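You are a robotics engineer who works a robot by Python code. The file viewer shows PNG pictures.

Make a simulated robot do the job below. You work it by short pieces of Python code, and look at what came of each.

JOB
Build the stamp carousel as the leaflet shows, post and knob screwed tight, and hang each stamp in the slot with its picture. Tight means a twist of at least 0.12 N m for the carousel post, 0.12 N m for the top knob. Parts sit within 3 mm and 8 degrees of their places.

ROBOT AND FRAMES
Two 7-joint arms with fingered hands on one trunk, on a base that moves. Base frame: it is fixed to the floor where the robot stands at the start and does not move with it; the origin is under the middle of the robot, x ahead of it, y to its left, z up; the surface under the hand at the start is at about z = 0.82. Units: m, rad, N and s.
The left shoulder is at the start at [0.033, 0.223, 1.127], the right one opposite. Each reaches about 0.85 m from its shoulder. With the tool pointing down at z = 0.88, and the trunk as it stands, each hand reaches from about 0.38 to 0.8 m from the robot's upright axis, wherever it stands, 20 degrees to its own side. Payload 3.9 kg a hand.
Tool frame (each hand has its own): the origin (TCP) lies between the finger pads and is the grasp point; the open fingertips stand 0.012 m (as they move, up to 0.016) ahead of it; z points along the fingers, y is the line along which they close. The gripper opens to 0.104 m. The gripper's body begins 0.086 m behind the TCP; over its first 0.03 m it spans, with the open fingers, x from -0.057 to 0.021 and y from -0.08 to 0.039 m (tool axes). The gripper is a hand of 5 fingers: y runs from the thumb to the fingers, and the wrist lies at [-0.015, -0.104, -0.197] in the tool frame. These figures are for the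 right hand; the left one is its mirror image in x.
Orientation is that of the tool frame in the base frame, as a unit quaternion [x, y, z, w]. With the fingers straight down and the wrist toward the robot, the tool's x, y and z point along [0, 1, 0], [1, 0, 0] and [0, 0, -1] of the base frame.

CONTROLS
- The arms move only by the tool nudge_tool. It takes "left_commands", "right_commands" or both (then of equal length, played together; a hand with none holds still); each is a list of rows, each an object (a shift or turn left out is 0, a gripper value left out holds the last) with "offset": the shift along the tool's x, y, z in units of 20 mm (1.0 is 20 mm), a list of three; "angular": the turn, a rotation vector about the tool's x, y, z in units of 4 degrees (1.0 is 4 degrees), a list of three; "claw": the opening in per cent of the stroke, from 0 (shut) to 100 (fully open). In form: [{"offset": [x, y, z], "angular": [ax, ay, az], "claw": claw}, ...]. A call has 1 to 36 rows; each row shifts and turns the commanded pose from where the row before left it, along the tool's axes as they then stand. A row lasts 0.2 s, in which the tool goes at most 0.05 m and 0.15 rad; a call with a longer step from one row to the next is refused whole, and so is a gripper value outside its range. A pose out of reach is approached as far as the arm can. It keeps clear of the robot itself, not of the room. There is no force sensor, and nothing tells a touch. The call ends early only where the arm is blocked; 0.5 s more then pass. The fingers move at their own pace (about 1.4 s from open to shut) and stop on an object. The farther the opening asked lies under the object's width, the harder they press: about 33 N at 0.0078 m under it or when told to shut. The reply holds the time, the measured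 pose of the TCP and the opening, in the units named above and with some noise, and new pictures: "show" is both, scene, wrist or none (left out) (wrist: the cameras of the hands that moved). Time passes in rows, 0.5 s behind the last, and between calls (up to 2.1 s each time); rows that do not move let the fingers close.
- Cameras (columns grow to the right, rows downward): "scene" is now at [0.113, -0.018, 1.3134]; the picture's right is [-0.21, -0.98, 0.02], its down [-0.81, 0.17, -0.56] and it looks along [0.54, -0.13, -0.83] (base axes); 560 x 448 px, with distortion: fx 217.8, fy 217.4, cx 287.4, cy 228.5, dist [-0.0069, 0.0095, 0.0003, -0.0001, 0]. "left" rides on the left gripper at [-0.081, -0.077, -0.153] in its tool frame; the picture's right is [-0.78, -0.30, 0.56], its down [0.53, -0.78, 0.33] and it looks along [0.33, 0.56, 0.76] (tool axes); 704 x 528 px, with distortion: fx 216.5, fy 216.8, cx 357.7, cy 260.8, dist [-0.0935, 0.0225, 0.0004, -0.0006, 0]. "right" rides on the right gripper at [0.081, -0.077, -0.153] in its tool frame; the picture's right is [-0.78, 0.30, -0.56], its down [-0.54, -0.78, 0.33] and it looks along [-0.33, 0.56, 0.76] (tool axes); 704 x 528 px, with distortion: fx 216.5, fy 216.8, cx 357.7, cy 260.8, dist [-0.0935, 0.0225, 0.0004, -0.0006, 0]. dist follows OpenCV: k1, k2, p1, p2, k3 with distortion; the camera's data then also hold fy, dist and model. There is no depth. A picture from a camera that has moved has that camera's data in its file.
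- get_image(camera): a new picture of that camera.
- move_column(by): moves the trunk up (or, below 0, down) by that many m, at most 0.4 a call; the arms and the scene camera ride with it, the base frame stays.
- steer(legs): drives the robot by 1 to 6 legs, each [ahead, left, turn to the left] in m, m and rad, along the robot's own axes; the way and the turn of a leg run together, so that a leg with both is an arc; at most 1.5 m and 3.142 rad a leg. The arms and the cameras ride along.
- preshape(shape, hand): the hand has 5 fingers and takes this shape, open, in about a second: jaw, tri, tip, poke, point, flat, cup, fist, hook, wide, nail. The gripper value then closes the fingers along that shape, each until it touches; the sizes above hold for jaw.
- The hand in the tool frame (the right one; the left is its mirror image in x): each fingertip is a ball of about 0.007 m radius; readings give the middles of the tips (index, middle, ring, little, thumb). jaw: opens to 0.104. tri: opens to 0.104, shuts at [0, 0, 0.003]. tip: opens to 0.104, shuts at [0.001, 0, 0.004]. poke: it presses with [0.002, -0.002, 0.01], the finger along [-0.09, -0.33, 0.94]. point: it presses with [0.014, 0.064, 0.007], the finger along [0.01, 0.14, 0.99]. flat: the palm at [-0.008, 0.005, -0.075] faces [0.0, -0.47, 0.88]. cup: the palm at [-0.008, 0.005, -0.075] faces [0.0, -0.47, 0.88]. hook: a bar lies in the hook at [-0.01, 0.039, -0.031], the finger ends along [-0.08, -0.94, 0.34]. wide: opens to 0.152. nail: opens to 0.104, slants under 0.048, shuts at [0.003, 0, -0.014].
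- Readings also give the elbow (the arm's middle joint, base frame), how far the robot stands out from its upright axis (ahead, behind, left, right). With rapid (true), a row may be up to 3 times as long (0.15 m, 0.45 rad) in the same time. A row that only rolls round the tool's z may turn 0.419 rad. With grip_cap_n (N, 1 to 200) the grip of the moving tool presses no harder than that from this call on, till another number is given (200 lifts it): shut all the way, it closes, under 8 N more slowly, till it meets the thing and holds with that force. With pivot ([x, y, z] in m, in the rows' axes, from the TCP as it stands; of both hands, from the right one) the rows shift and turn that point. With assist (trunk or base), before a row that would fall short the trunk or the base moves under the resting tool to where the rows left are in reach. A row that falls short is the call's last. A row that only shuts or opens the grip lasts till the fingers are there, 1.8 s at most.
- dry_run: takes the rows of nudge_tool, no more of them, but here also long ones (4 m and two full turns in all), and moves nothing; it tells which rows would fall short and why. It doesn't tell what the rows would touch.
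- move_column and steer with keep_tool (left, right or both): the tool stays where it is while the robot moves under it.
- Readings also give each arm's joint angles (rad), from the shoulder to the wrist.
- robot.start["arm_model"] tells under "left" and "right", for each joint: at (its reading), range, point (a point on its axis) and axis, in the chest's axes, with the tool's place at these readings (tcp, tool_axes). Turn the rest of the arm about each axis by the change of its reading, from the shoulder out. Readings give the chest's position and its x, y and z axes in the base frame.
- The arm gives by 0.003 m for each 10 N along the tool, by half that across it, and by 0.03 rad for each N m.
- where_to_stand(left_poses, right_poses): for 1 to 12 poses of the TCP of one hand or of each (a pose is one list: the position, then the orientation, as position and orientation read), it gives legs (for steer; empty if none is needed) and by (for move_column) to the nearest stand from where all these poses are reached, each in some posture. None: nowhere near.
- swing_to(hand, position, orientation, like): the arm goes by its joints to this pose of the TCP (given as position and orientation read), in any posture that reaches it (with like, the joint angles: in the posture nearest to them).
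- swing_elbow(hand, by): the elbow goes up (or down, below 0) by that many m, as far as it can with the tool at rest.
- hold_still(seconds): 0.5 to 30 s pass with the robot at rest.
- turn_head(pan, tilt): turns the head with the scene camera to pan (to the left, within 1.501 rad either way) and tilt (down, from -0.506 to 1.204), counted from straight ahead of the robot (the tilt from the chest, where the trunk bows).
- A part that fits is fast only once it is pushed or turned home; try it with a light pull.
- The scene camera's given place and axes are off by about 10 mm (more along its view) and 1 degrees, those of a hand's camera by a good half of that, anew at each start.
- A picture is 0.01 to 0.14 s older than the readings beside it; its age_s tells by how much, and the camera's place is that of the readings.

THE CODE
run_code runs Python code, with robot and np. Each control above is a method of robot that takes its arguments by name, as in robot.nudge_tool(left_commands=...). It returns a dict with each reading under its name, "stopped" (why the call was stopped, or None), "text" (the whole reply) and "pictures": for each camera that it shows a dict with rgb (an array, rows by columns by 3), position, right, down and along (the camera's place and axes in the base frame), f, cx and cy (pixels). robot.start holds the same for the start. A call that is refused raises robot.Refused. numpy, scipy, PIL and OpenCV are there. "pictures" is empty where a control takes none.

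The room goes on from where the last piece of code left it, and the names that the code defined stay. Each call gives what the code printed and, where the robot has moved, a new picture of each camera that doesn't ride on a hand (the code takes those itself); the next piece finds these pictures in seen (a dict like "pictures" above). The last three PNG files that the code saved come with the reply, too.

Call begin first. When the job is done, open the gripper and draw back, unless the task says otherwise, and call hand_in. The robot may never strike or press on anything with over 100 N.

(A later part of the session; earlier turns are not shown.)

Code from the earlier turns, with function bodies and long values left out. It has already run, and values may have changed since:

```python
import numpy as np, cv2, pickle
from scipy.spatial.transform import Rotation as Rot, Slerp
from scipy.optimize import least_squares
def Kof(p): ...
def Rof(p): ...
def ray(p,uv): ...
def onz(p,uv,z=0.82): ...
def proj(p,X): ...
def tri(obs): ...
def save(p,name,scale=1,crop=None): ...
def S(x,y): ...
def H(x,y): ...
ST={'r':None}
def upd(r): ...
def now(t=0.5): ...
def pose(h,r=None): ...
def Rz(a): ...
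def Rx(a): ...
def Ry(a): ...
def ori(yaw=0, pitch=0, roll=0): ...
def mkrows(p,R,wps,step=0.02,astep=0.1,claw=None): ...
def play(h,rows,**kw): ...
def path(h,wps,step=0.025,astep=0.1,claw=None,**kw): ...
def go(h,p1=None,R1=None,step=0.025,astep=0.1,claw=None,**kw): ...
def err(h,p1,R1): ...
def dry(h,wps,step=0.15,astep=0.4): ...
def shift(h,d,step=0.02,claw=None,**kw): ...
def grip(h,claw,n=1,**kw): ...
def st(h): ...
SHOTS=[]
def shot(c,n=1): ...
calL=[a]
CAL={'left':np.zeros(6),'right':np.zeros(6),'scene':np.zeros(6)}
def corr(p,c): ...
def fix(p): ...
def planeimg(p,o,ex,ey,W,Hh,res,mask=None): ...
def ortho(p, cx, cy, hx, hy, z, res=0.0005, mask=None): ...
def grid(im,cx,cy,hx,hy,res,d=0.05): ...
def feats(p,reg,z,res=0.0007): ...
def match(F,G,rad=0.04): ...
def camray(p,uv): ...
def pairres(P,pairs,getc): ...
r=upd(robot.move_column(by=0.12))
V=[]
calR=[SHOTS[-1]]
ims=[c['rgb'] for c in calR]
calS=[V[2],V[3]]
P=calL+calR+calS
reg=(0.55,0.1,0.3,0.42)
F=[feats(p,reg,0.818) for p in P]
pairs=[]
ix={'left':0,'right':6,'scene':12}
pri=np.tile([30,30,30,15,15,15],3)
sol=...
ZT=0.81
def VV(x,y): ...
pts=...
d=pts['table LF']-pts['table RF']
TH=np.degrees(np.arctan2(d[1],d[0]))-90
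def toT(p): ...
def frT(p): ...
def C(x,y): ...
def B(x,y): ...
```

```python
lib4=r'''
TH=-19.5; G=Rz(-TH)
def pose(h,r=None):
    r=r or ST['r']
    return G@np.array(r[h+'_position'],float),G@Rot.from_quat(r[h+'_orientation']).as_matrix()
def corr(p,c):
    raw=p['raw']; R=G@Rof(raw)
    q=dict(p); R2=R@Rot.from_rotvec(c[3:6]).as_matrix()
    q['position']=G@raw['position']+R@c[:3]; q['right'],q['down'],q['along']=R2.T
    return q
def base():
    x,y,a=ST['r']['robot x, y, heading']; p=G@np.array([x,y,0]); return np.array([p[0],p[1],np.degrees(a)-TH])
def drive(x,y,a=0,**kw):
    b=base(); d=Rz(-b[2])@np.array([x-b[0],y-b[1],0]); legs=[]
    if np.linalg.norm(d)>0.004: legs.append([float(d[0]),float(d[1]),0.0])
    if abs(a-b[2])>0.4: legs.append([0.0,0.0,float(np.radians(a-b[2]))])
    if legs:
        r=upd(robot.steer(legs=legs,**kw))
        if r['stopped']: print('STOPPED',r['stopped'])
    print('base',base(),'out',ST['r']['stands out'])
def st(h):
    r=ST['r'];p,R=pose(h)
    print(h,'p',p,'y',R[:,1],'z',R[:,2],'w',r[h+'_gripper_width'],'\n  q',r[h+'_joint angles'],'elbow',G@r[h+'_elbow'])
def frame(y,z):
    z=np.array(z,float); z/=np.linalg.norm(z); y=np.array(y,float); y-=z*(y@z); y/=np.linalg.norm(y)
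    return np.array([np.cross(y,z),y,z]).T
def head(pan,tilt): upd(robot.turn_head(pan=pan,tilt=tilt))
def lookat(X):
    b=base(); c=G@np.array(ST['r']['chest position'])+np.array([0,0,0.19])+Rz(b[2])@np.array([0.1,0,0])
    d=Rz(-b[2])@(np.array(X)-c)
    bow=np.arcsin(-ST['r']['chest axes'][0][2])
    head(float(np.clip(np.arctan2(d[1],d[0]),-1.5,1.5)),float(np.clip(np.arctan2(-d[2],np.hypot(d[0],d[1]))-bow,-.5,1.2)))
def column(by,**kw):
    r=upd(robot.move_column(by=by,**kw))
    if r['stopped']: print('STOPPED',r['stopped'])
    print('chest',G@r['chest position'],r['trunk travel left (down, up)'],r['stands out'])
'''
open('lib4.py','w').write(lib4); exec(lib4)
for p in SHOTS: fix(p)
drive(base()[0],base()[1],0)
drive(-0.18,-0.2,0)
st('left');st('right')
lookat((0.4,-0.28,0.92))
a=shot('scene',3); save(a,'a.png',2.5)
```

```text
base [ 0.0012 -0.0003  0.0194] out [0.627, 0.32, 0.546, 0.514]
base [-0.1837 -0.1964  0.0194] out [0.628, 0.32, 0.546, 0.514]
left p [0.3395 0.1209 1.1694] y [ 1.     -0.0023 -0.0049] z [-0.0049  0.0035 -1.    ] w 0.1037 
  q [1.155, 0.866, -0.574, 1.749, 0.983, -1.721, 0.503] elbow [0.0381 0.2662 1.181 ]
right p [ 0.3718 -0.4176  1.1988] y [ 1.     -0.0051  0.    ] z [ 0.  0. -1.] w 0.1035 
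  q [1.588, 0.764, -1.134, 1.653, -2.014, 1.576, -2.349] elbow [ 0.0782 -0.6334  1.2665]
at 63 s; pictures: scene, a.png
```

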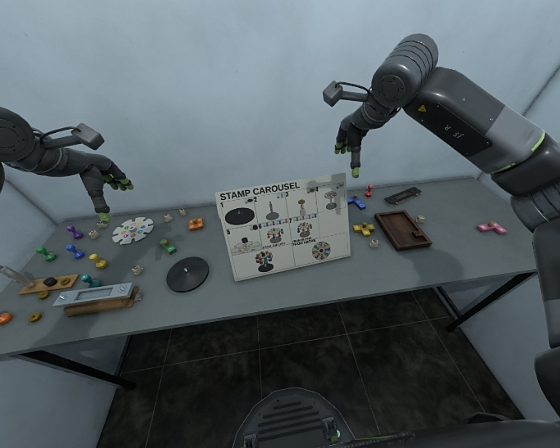

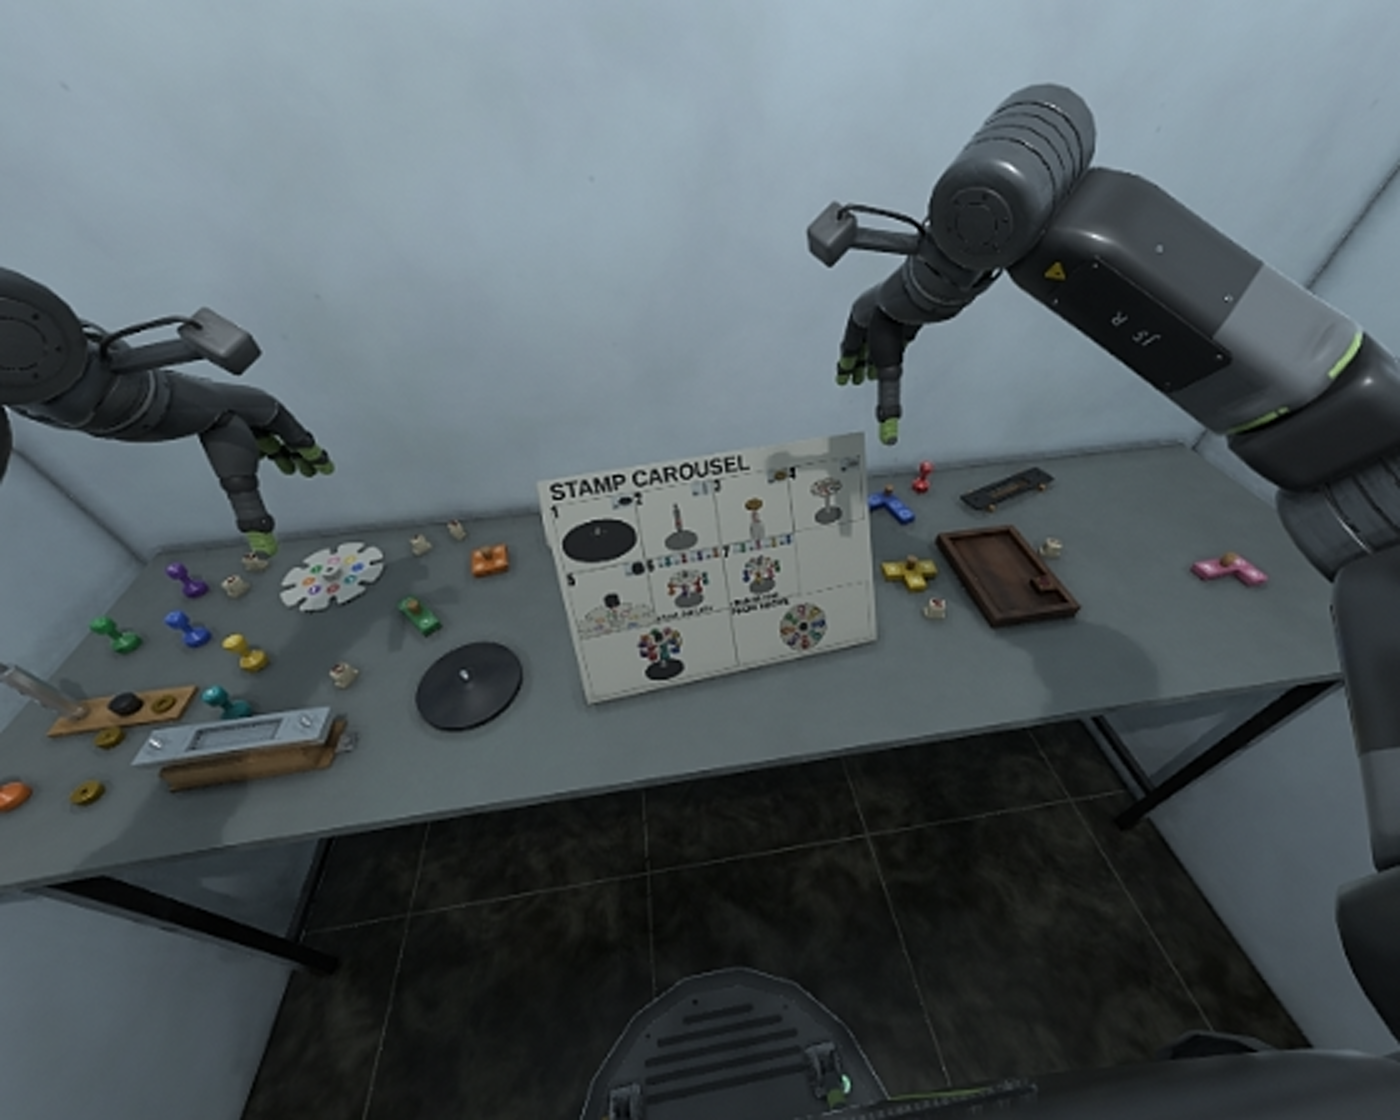

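```python
sa=a
TLc=tri([(sa,B(537,480)),(V[2],B(632,595)),(calR[0],C(313,638))]); BLc=tri([(sa,B(588,704)),(V[2],B(700,847)),(calR[0],C(167,741))])
TRc=tri([(sa,B(864,432)),(V[3],(495,191))]); BRc=tri([(sa,B(877,640)),(V[3],(467,292))])
print(TLc,BLc,TRc,BRc,sep='\n')
lx=(TRc[0]+BRc[0]-TLc[0]-BLc[0]); ly=(BLc[0]+BRc[0]-TLc[0]-TRc[0]); print(np.linalg.norm(lx)/2,np.linalg.norm(ly)/2)
lx/=np.linalg.norm(lx); ly-=lx*(lx@ly); ly/=np.linalg.norm(ly); ln=np.cross(lx,ly); print(lx,ly,ln)
LC=(TLc[0]+TRc[0]+BLc[0]+BRc[0])/4
RL=frame(ln,lx+0.3*ly)
for u in (-0.15,0,0.12):
    p_=LC+u*lx+0.03*ly-0.10*ln; print(p_,dry('left',[(p_,RL)]))
```

```text
(array([ 0.4597, -0.0639,  1.0856]), [0.61, 1.67, 2.5])
(array([ 0.3064, -0.076 ,  0.8268]), [0.35, 0.28, 1.08])
(array([ 0.5065, -0.4853,  1.0757]), [0.09, 0.13])
(array([ 0.3391, -0.4902,  0.8356]), [0.12, 0.15])
0.4197089842607378 0.2966623861367756
[ 0.0948 -0.9955 -0.0012] [-0.5385 -0.0503 -0.8411] [ 0.8373  0.0804 -0.5409]
[ 0.2888 -0.1391  0.985 ] every row is in reach
left fingertips at the last pose, as now bent (base frame): [[0.275, -0.244, 0.958], [0.269, -0.238, 0.944], [0.264, -0.228, 0.93], [0.262, -0.204, 0.925], [0.178, -0.217, 1.017]]
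[ 0.3031 -0.2884  0.9848] every row is in reach
left fingertips at the last pose, as now bent (base frame): [[0.239, -0.389, 0.958], [0.232, -0.384, 0.943], [0.227, -0.373, 0.93], [0.225, -0.35, 0.924], [0.141, -0.362, 1.017]]
[ 0.3144 -0.4079  0.9846] every row is in reach
left fingertips at the last pose, as now bent (base frame): [[0.21, -0.506, 0.958], [0.203, -0.5, 0.943], [0.198, -0.49, 0.93], [0.196, -0.466, 0.924], [0.112, -0.479, 1.016]]
at 63 s; pictures: scene
```

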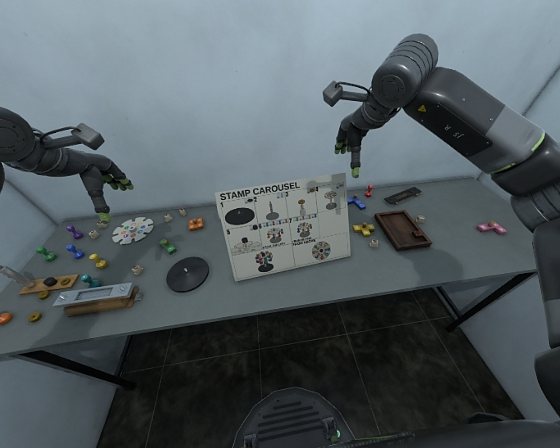

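```python
go('right',(0.36,-0.66,1.2),ori(-10))
LP=[]
go('left',(0.26,0.05,1.04),RL)
for u,v in ((-0.17,0.01),(-0.06,-0.01),(0.04,-0.02),(0.13,-0.02),(0.08,0.08),(-0.05,0.08),(-0.16,0.08)):
    go('left',LC+u*lx+v*ly-0.095*ln,RL); now()
    LP.append(shot('left',3))
st('left')
go('left',(0.26,0.05,1.04),RL)
def leaf(p,u0,v0,w,h,res): return planeimg(p,LC+u0*lx+v0*ly,lx,ly,int(w/res),int(h/res),res)[0]
save(leaf(LP[0],-0.22,-0.155,0.24,0.22,0.0002),'a.png')
save(leaf(LP[2],-0.02,-0.155,0.24,0.22,0.0002),'b.png')
save(leaf(LP[5],-0.16,-0.03,0.34,0.19,0.00022),'c.png')
```

```text
left p [ 0.2654 -0.132   0.9406] y [ 0.8387  0.0803 -0.5387] z [-0.0631 -0.9681 -0.2425] w 0.1037 
  q [0.459, 0.792, -0.812, 1.831, 1.272, -0.606, 1.424] elbow [-0.0496  0.2487  1.043 ]
at 88 s; pictures: scene, a.png, b.png, c.png
```

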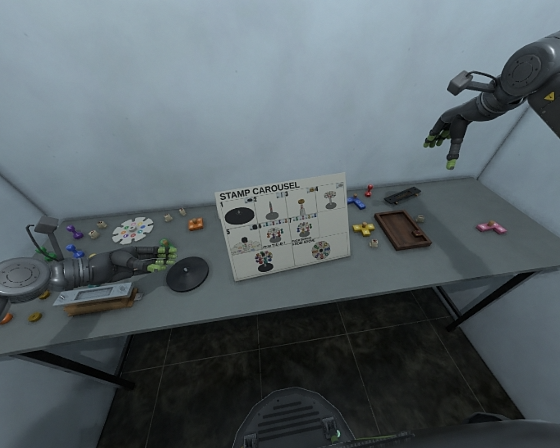

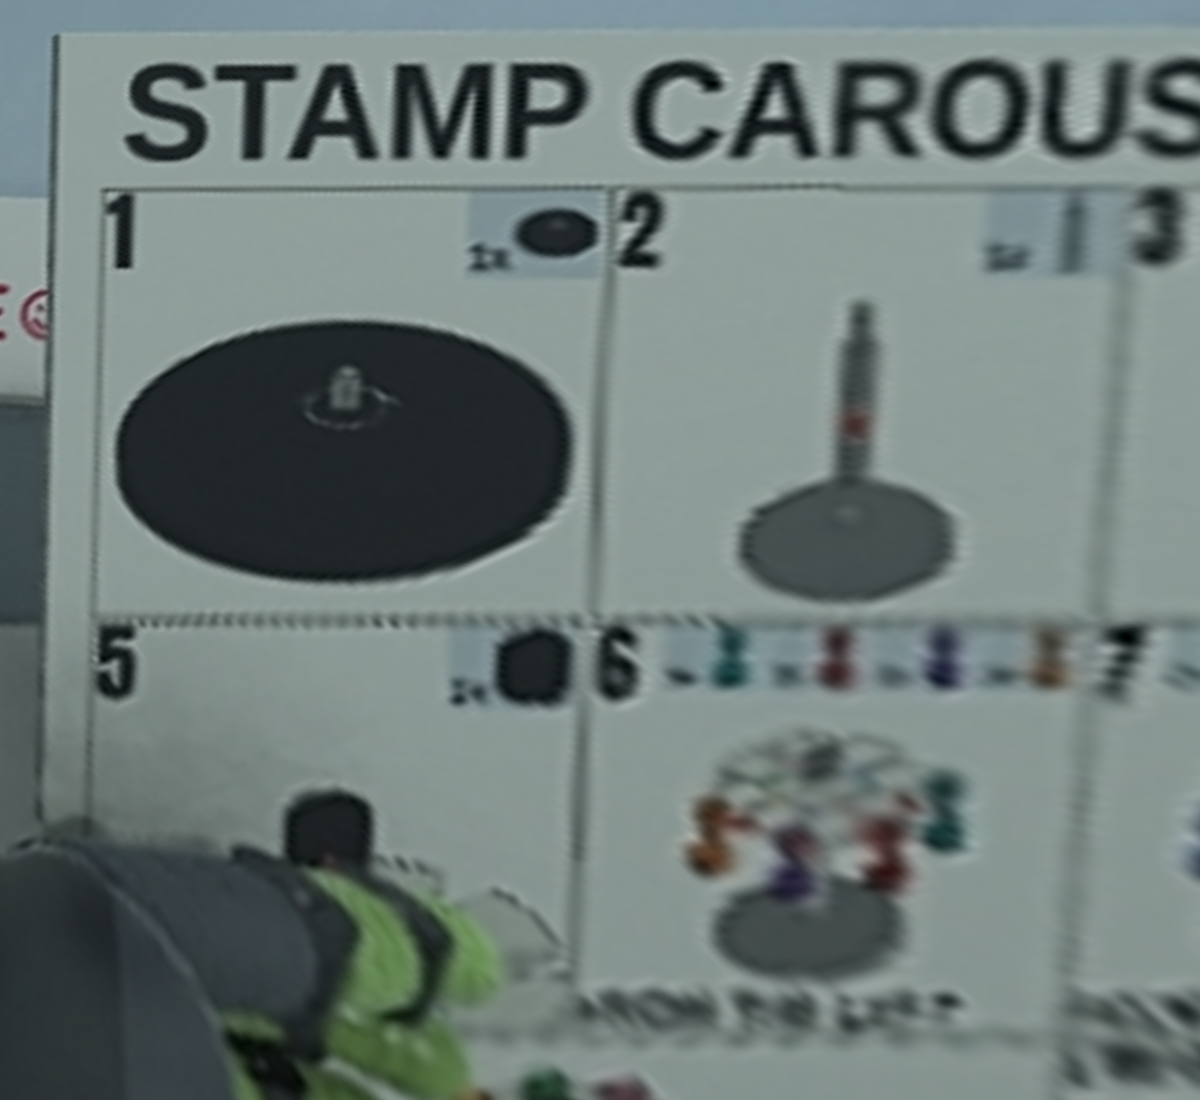

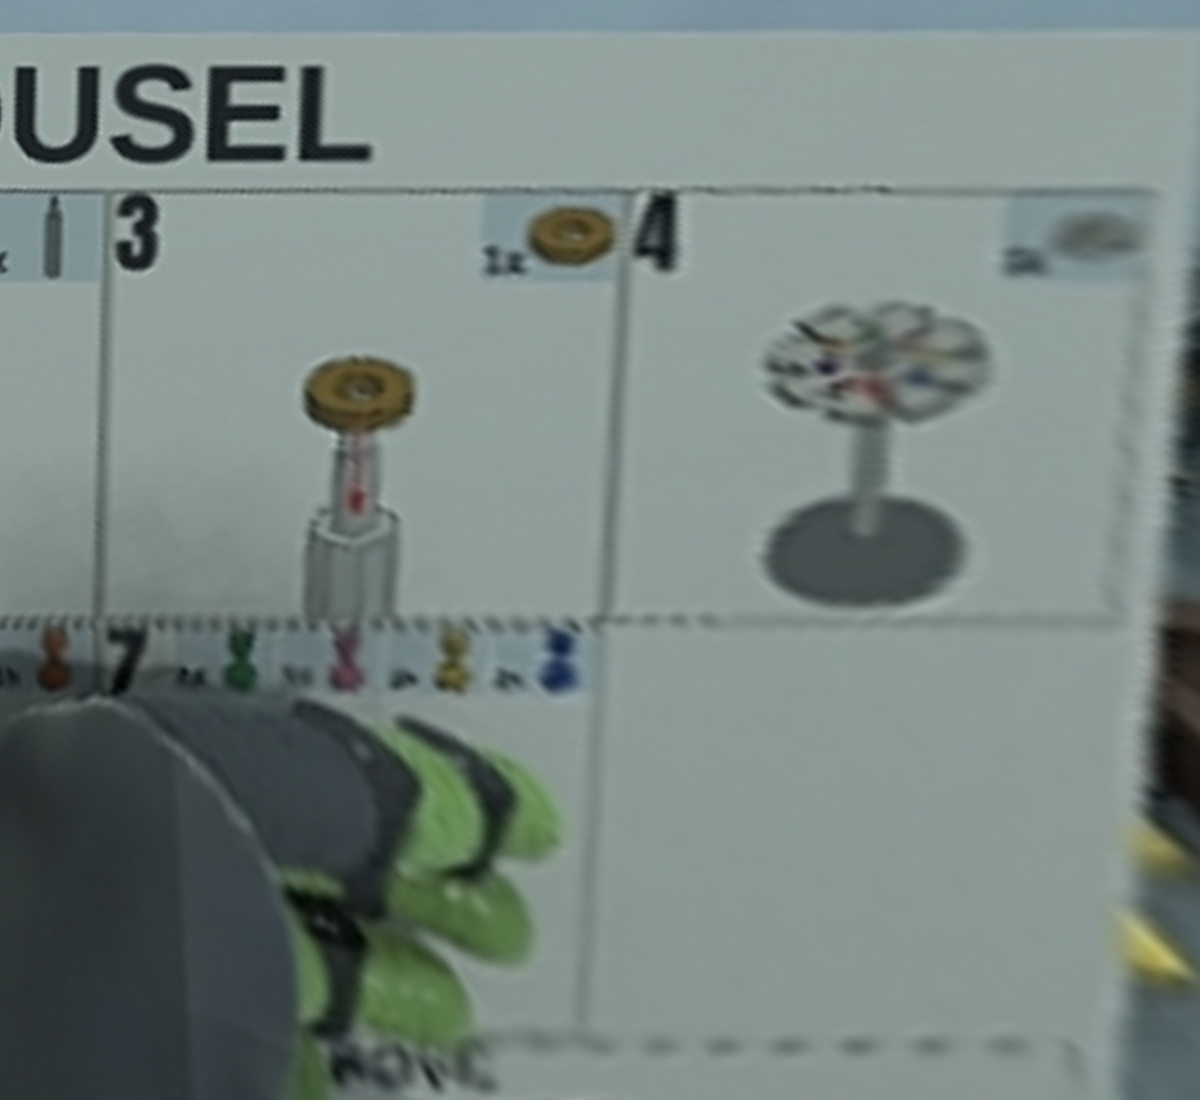

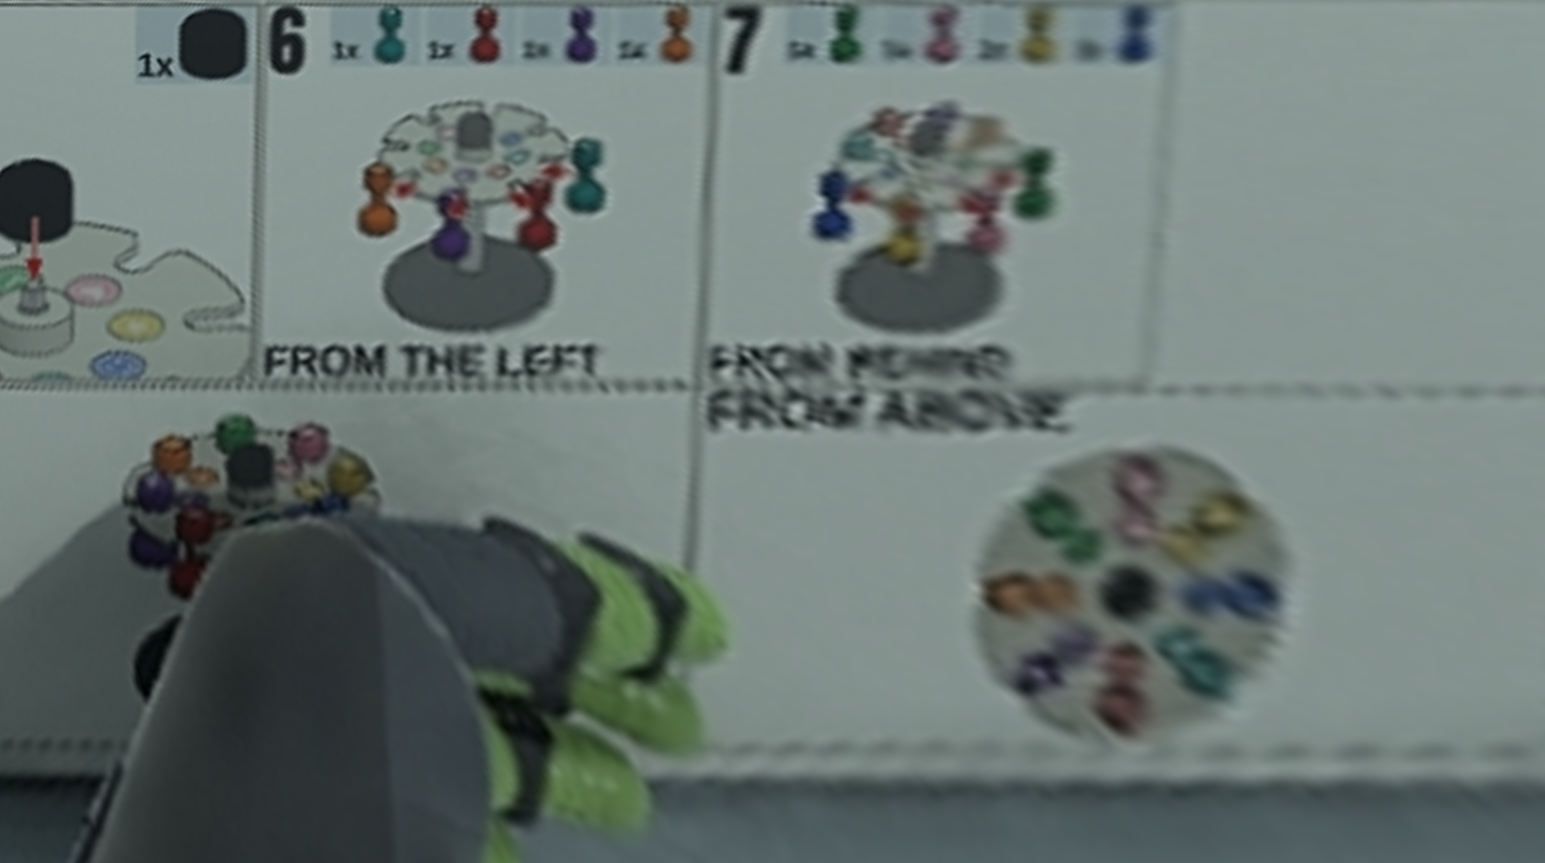

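```python
save(leaf(LP[3],0.0,-0.13,0.215,0.10,0.00015),'a.png')
save(leaf(LP[4],-0.06,-0.04,0.27,0.19,0.0002),'b.png')
save(np.hstack([leaf(LP[6],-0.215,-0.04,0.16,0.19,0.0002),leaf(LP[1],-0.115,-0.13,0.12,0.19,0.0002)]),'c.png')
```

```text
at 88 s; pictures: a.png, b.png, c.png
```

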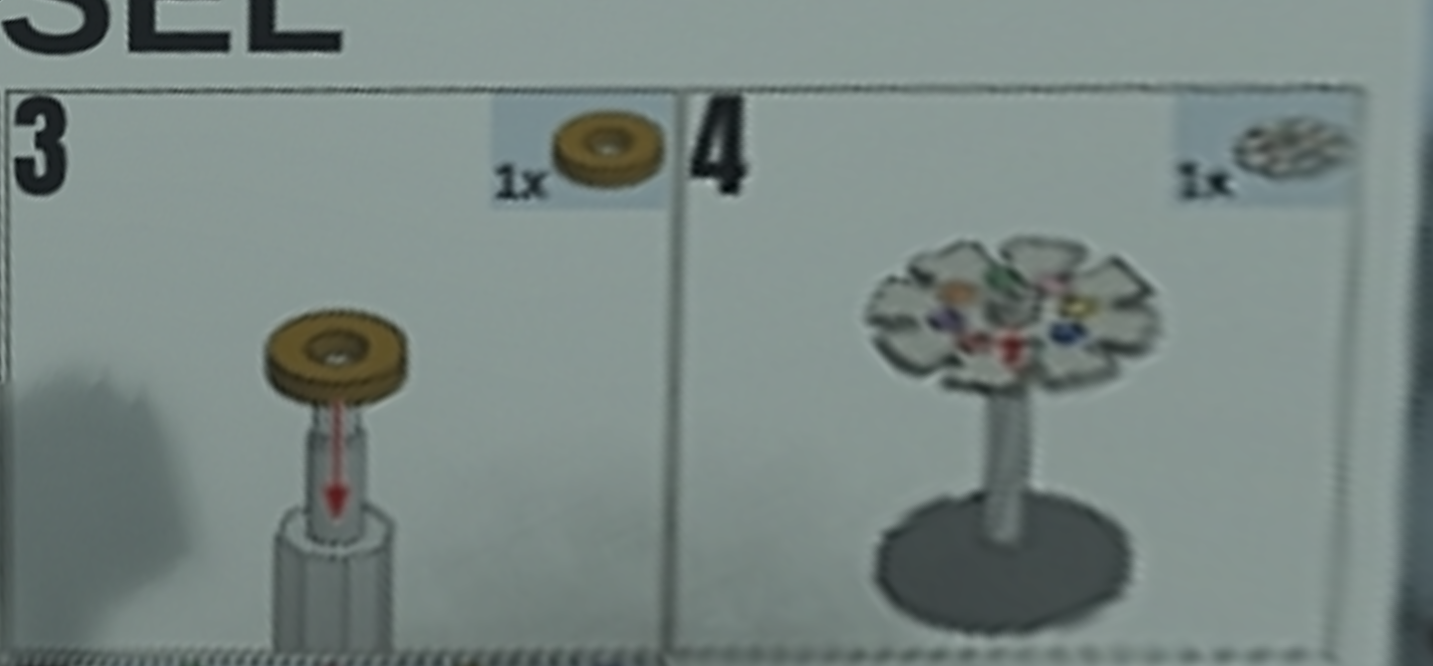

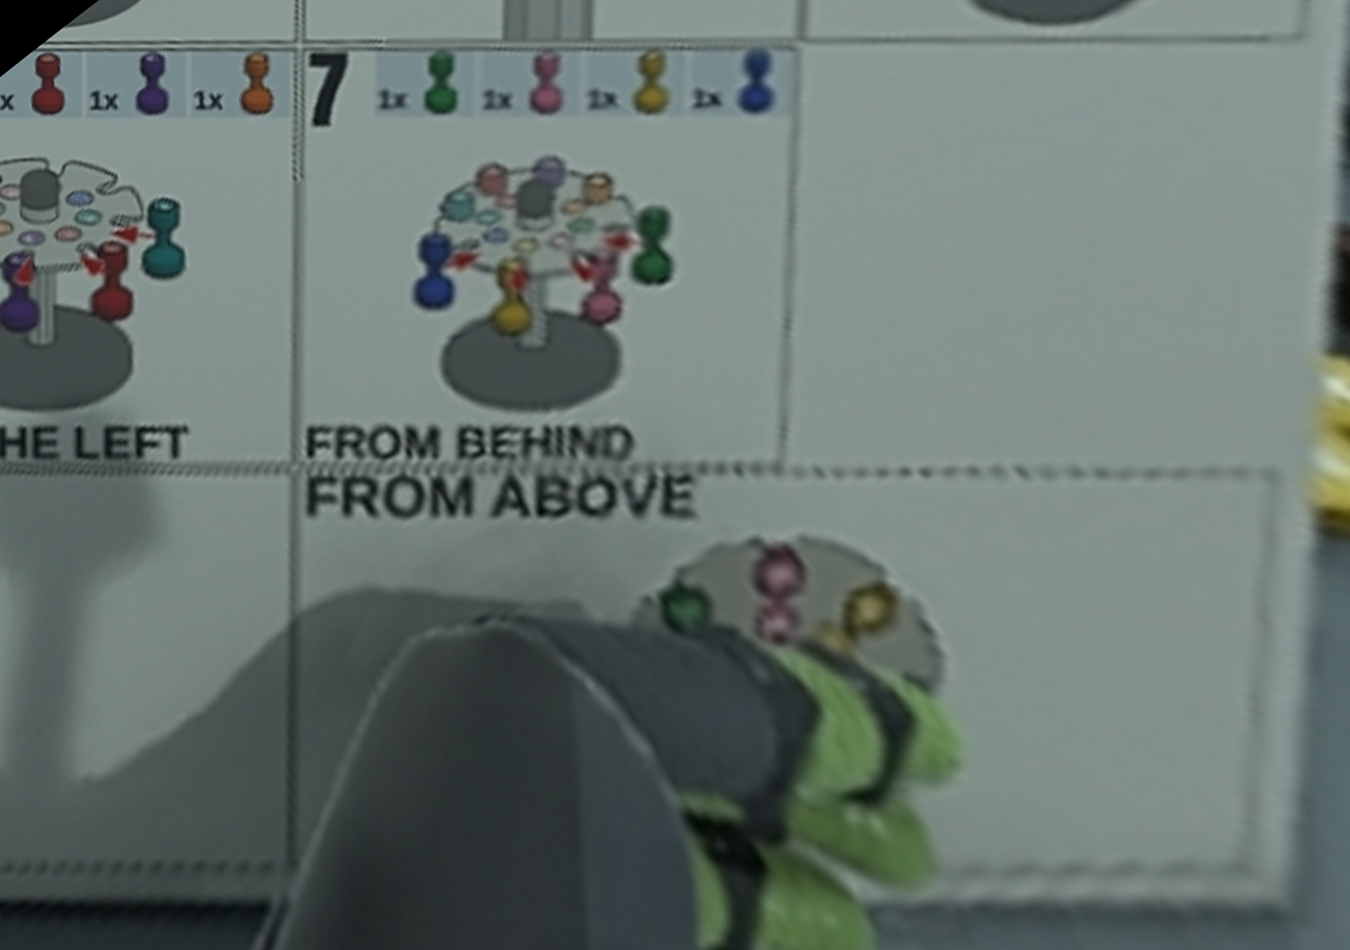

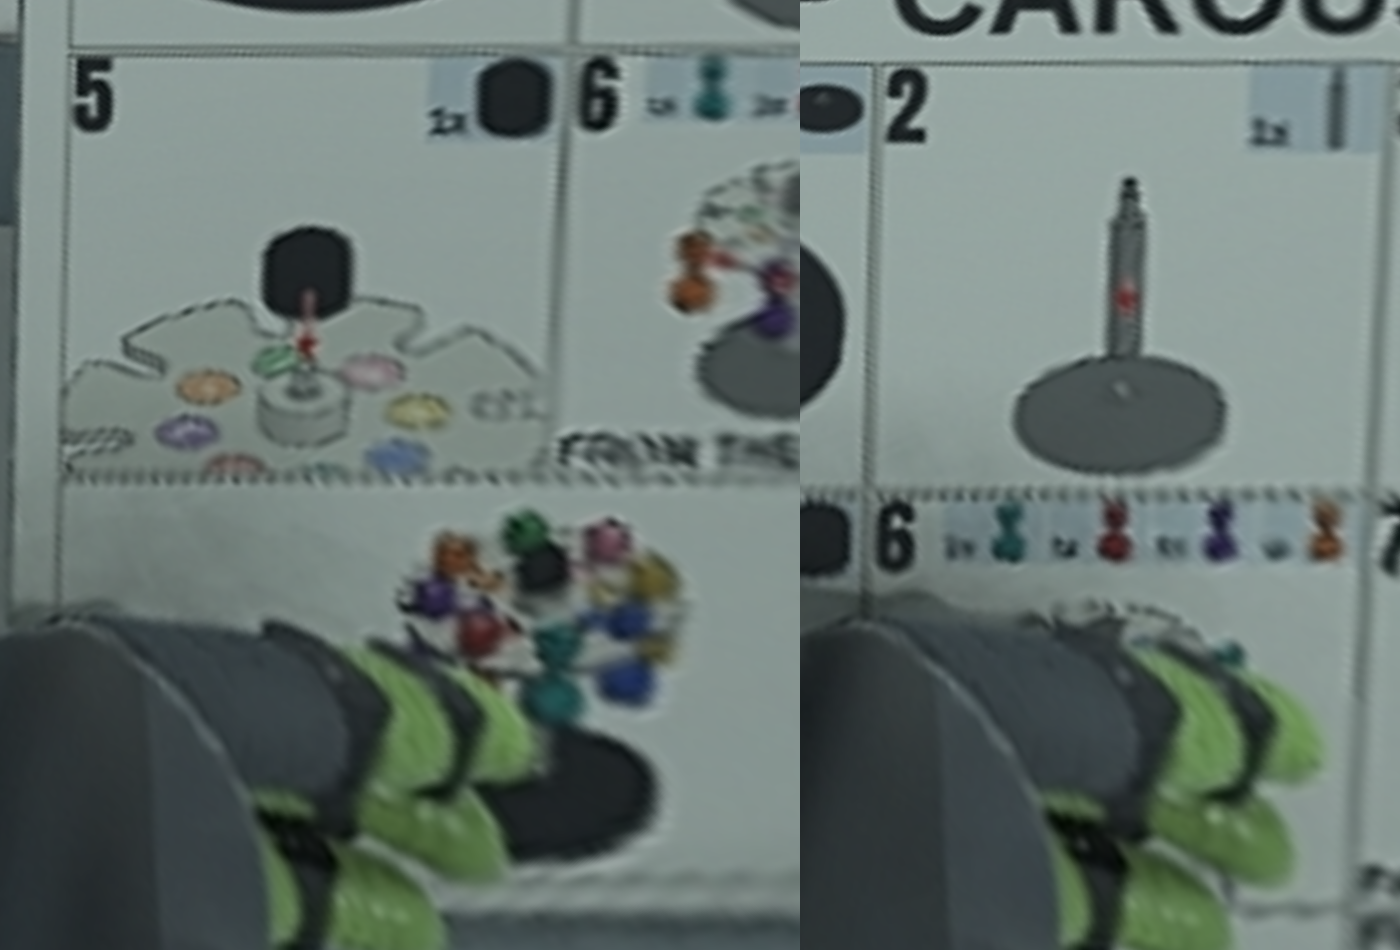

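```python
go('left',(0.30,0.12,1.10),ori(0))
go('right',(0.36,-0.50,1.22),ori(0))
drive(-0.08,0.04,0)
TIPS={}
for shp in ['tri','tip','nail','jaw']:
    upd(robot.preshape(shape=shp,hand='left'))
    for c in [100,50,35,25,15,0]:
        grip('left',c); r=ST['r']; TIPS[shp,c]=np.array(r['left_fingertips'])
        print(shp,c,r['left_gripper_width'],(np.array(r['left_fingertips'])*1000).round(1).tolist())
        if c==25: TIPS[shp]=shot('left')
grip('left',100)
save(np.vstack([np.hstack([TIPS[s_]['rgb'][150:450,200:500] for s_ in ss]) for ss in (['tri','tip'],['nail','jaw'])]),'a.png',2)
st('left');st('right')
```

```text
base [-0.078   0.036   0.2486] out [0.614, 0.321, 0.587, 0.552]
tri 100 0.1018 [[-9.4, 57.8, 3.4], [9.3, 59.3, 3.8], [24.3, -8.2, -55.6], [36.3, -8.1, -61.5], [-0.3, -60.0, 1.5]]
tri 50 0.051 [[-9.3, 32.6, 4.9], [7.9, 32.6, 3.7], [25.2, -8.5, -56.6], [36.3, -8.1, -61.5], [-0.2, -32.7, 3.1]]
tri 35 0.0381 [[-8.5, 25.0, 4.7], [8.9, 25.0, 2.8], [25.4, -7.5, -54.7], [35.6, -9.5, -62.3], [-0.2, -25.8, 3.0]]
tri 25 0.0249 [[-8.4, 20.2, 3.8], [8.9, 19.6, 4.2], [25.4, -7.5, -54.7], [35.8, -7.9, -62.3], [0.0, -21.2, 2.6]]
tri 15 0.0165 [[-8.7, 10.9, 2.5], [9.7, 10.8, 2.5], [25.5, -7.5, -57.4], [35.7, -7.8, -62.1], [-1.2, -6.4, 0.2]]
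tri 0 0.0001 [[-6.4, 4.8, 3.6], [9.8, 1.0, 3.1], [24.6, -6.9, -57.8], [36.5, -8.5, -63.9], [0.1, -0.9, 1.4]]
tip 100 0.0984 [[0.0, 58.1, 2.5], [9.1, -4.1, -47.3], [24.8, -7.7, -56.0], [36.2, -8.4, -62.7], [0.5, -59.4, 2.3]]
tip 50 0.0506 [[0.3, 32.4, 4.4], [9.1, -4.1, -47.3], [24.9, -6.7, -55.5], [37.1, -9.3, -60.8], [-0.3, -33.9, 2.2]]
tip 35 0.0329 [[0.5, 24.4, 3.9], [9.1, -4.1, -47.3], [24.9, -6.7, -55.5], [36.0, -8.6, -61.7], [0.5, -25.1, 2.5]]
tip 25 0.0204 [[-1.4, 18.1, 3.6], [9.1, -4.1, -47.3], [24.9, -6.7, -55.5], [36.0, -8.6, -61.7], [0.3, -18.5, 3.0]]
tip 15 0.0122 [[-0.6, 14.6, 4.9], [9.1, -4.1, -47.3], [24.9, -6.7, -55.5], [36.0, -8.6, -61.7], [-0.4, -15.7, 3.4]]
tip 0 0.0001 [[-2.4, 2.9, 3.9], [9.1, -4.0, -49.2], [25.1, -7.4, -56.7], [36.4, -8.1, -62.7], [1.7, -6.3, 3.3]]
nail 100 0.0943 [[-0.2, 53.6, 3.6], [9.5, -4.1, -46.3], [24.6, -7.6, -55.8], [36.5, -8.6, -61.5], [0.2, -59.9, 0.8]]
nail 50 0.0541 [[-0.1, 29.7, -9.1], [8.9, -4.6, -48.1], [25.4, -6.8, -57.2], [36.6, -7.5, -63.0], [0.2, -29.9, -11.6]]
nail 35 0.0392 [[-1.6, 24.7, -14.8], [9.7, -3.8, -47.4], [25.5, -7.0, -55.0], [36.2, -8.0, -61.6], [-0.6, -26.8, -14.6]]
nail 25 0.0265 [[-2.2, 20.2, -13.2], [9.7, -3.8, -47.4], [25.5, -7.0, -55.0], [36.9, -8.2, -62.2], [-2.3, -21.7, -14.9]]
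nail 15 0.0153 [[-2.7, 15.2, -13.7], [9.7, -3.8, -47.4], [25.5, -7.0, -55.0], [36.1, -8.0, -62.1], [-2.9, -14.6, -14.6]]
nail 0 0.0003 [[-4.3, 3.4, -13.5], [9.7, -3.8, -47.4], [25.5, -7.0, -55.0], [36.1, -8.0, -62.1], [-2.2, -7.1, -15.6]]
jaw 100 0.1031 [[-6.8, 58.6, 3.2], [10.8, 60.3, 2.5], [27.6, 60.8, 0.2], [42.9, 56.9, -18.7], [0.1, -58.7, 2.5]]
jaw 50 0.0502 [[-5.8, 33.4, 4.4], [10.8, 32.4, 4.6], [27.0, 34.2, -0.7], [42.7, 35.1, -13.0], [-0.2, -33.0, 2.8]]
jaw 35 0.0379 [[-5.4, 24.6, 4.0], [11.3, 25.5, 3.2], [26.8, 25.7, 0.2], [42.8, 28.7, -13.2], [-0.4, -25.3, 2.1]]
jaw 25 0.0242 [[-6.0, 19.8, 4.0], [10.7, 19.6, 3.7], [26.8, 20.9, -0.1], [43.3, 22.5, -13.7], [-0.2, -21.4, 3.4]]
jaw 15 0.0145 [[-4.9, 13.6, 4.4], [10.9, 14.9, 4.4], [27.4, 16.4, -0.5], [42.1, 16.4, -13.4], [-0.2, -14.4, 3.3]]
jaw 0 0.0 [[-8.9, 2.7, 4.2], [11.1, 1.8, 2.3], [27.0, 3.7, 0.8], [42.8, 5.9, -11.8], [-1.3, -1.8, 0.9]]
left p [0.4015 0.3591 1.1008] y [1.     0.0049 0.    ] z [ 0.  0. -1.] w 0.1038 
  q [1.04, 1.096, -0.745, 1.967, 1.045, -1.475, 0.684] elbow [0.0772 0.5451 1.1838]
right p [ 0.4615 -0.2641  1.2195] y [1.     0.0066 0.    ] z [ 0.  0. -1.] w 0.1035 
  q [1.595, 0.932, -1.068, 1.625, -1.927, 1.567, -2.543] elbow [ 0.1441 -0.4377  1.2672]
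at 128 s; pictures: scene, a.png
```

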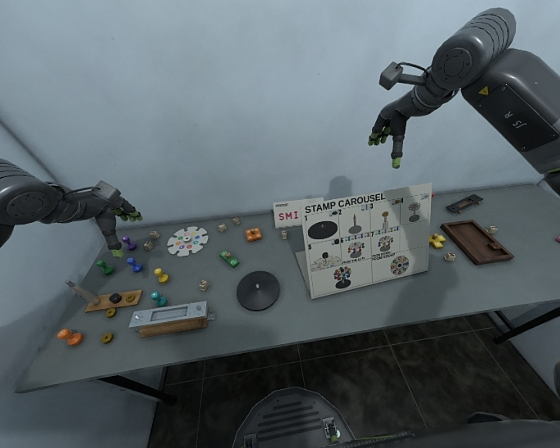

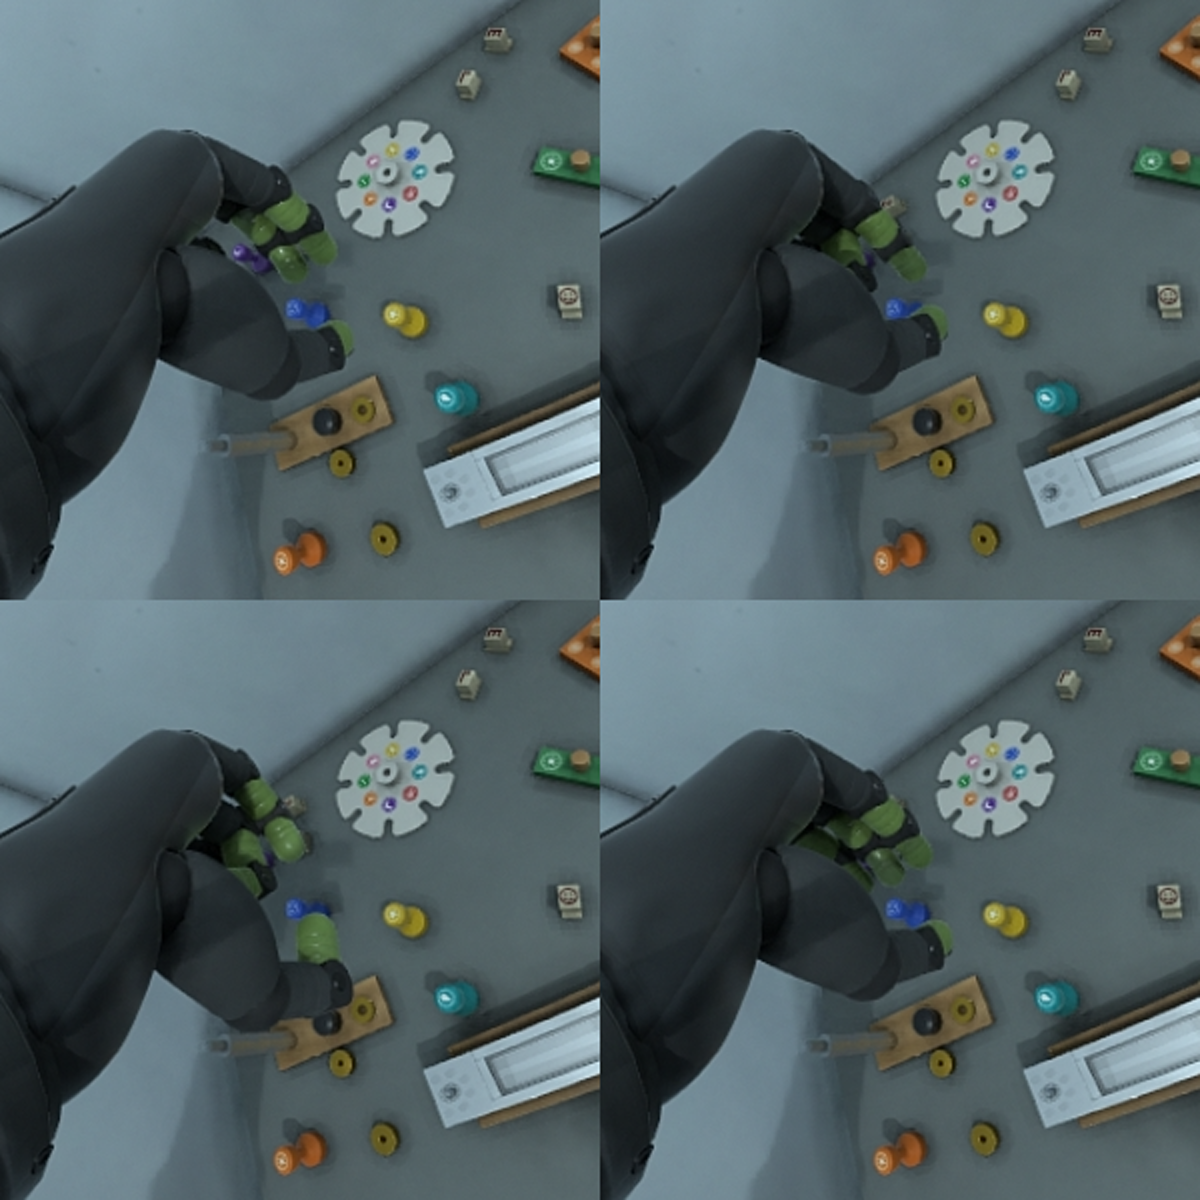

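```python
upd(robot.preshape(shape='tri',hand='left')); grip('left',30)
drive(-0.05,-0.03,0)
def wall():
    b=base(); return round(b[1]+ST['r']['stands out'][2],3)
PS=[]
for p_,o_ in [((0.33,0.46,1.0),(0,0,0)),((0.40,0.48,0.99),(25,0,0)),((0.46,0.47,0.96),(45,0,0)),((0.56,0.47,0.95),(30,0,0)),((0.60,0.42,0.93),(0,0,0)),((0.52,0.52,1.0),(-10,0,0)),((0.45,0.55,1.03),(0,0,0))]:
    t=dry('left',[(p_,ori(*o_))])
    if not t.startswith('every'): print(p_,t); continue
    go('left',p_,ori(*o_)); now(); st('left'); print(wall())
    PS.append(shot('left',3))
    if wall()>0.67: break
ims=[c['rgb'] for c in PS]
while len(ims)<8: ims.append(ims[0]*0)
save(np.vstack([np.hstack(ims[i*2:i*2+2]) for i in range(2)]),'a.png',1.2)
save(np.vstack([np.hstack(ims[i*2:i*2+2]) for i in range(2,4)]),'b.png',1.2)
```

```text
base [-0.0515 -0.0287  0.1913] out [0.614, 0.32, 0.587, 0.553]
left p [0.3302 0.4608 0.9998] y [ 1.     -0.0007  0.0012] z [ 0.0012  0.0016 -1.    ] w 0.0312 
  q [0.59, 1.758, -0.904, 1.941, 1.367, -0.607, 0.386] elbow [-0.0571  0.517   1.2983]
0.582
left p [0.4007 0.4797 0.9904] y [ 0.908   0.4189 -0.0031] z [-0.0005 -0.0063 -1.    ] w 0.0312 
  q [0.667, 1.438, -0.778, 1.777, 0.963, -1.03, 0.885] elbow [0.002  0.5174 1.2167]
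0.582
left p [0.4577 0.4692 0.9598] y [0.7042 0.71   0.0038] z [ 0.0043  0.0011 -1.    ] w 0.0312 
  q [0.815, 1.122, -0.834, 1.574, 0.672, -1.323, 1.183] elbow [0.0822 0.4847 1.152 ]
0.556
left p [0.561  0.4726 0.949 ] y [ 0.8678  0.497  -0.0005] z [-0.0054  0.0084 -1.    ] w 0.0312 
  q [1.012, 0.846, -0.853, 1.056, 0.735, -1.093, 0.663] elbow [0.1582 0.4317 1.141 ]
0.534
left p [0.5997 0.4187 0.9302] y [ 1.      0.0021 -0.0012] z [-0.0012 -0.0016 -1.    ] w 0.0312 
  q [1.072, 0.7, -0.817, 0.782, 1.07, -0.929, -0.084] elbow [0.1949 0.3964 1.1416]
0.481
left p [0.5194 0.5196 0.9976] y [ 0.9853 -0.1707  0.0069] z [ 0.0061 -0.0052 -1.    ] w 0.0312 
  q [1.025, 0.991, -0.693, 0.911, 1.375, -1.101, -0.466] elbow [0.1305 0.4622 1.1688]
0.602
left p [0.4517 0.5515 1.0317] y [ 1.     -0.0034 -0.0005] z [-0.0005  0.0028 -1.    ] w 0.0312 
  q [0.846, 1.262, -0.642, 1.243, 1.4, -1.073, -0.164] elbow [0.0506 0.5041 1.1937]
0.611
at 149 s; pictures: scene, a.png, b.png
```

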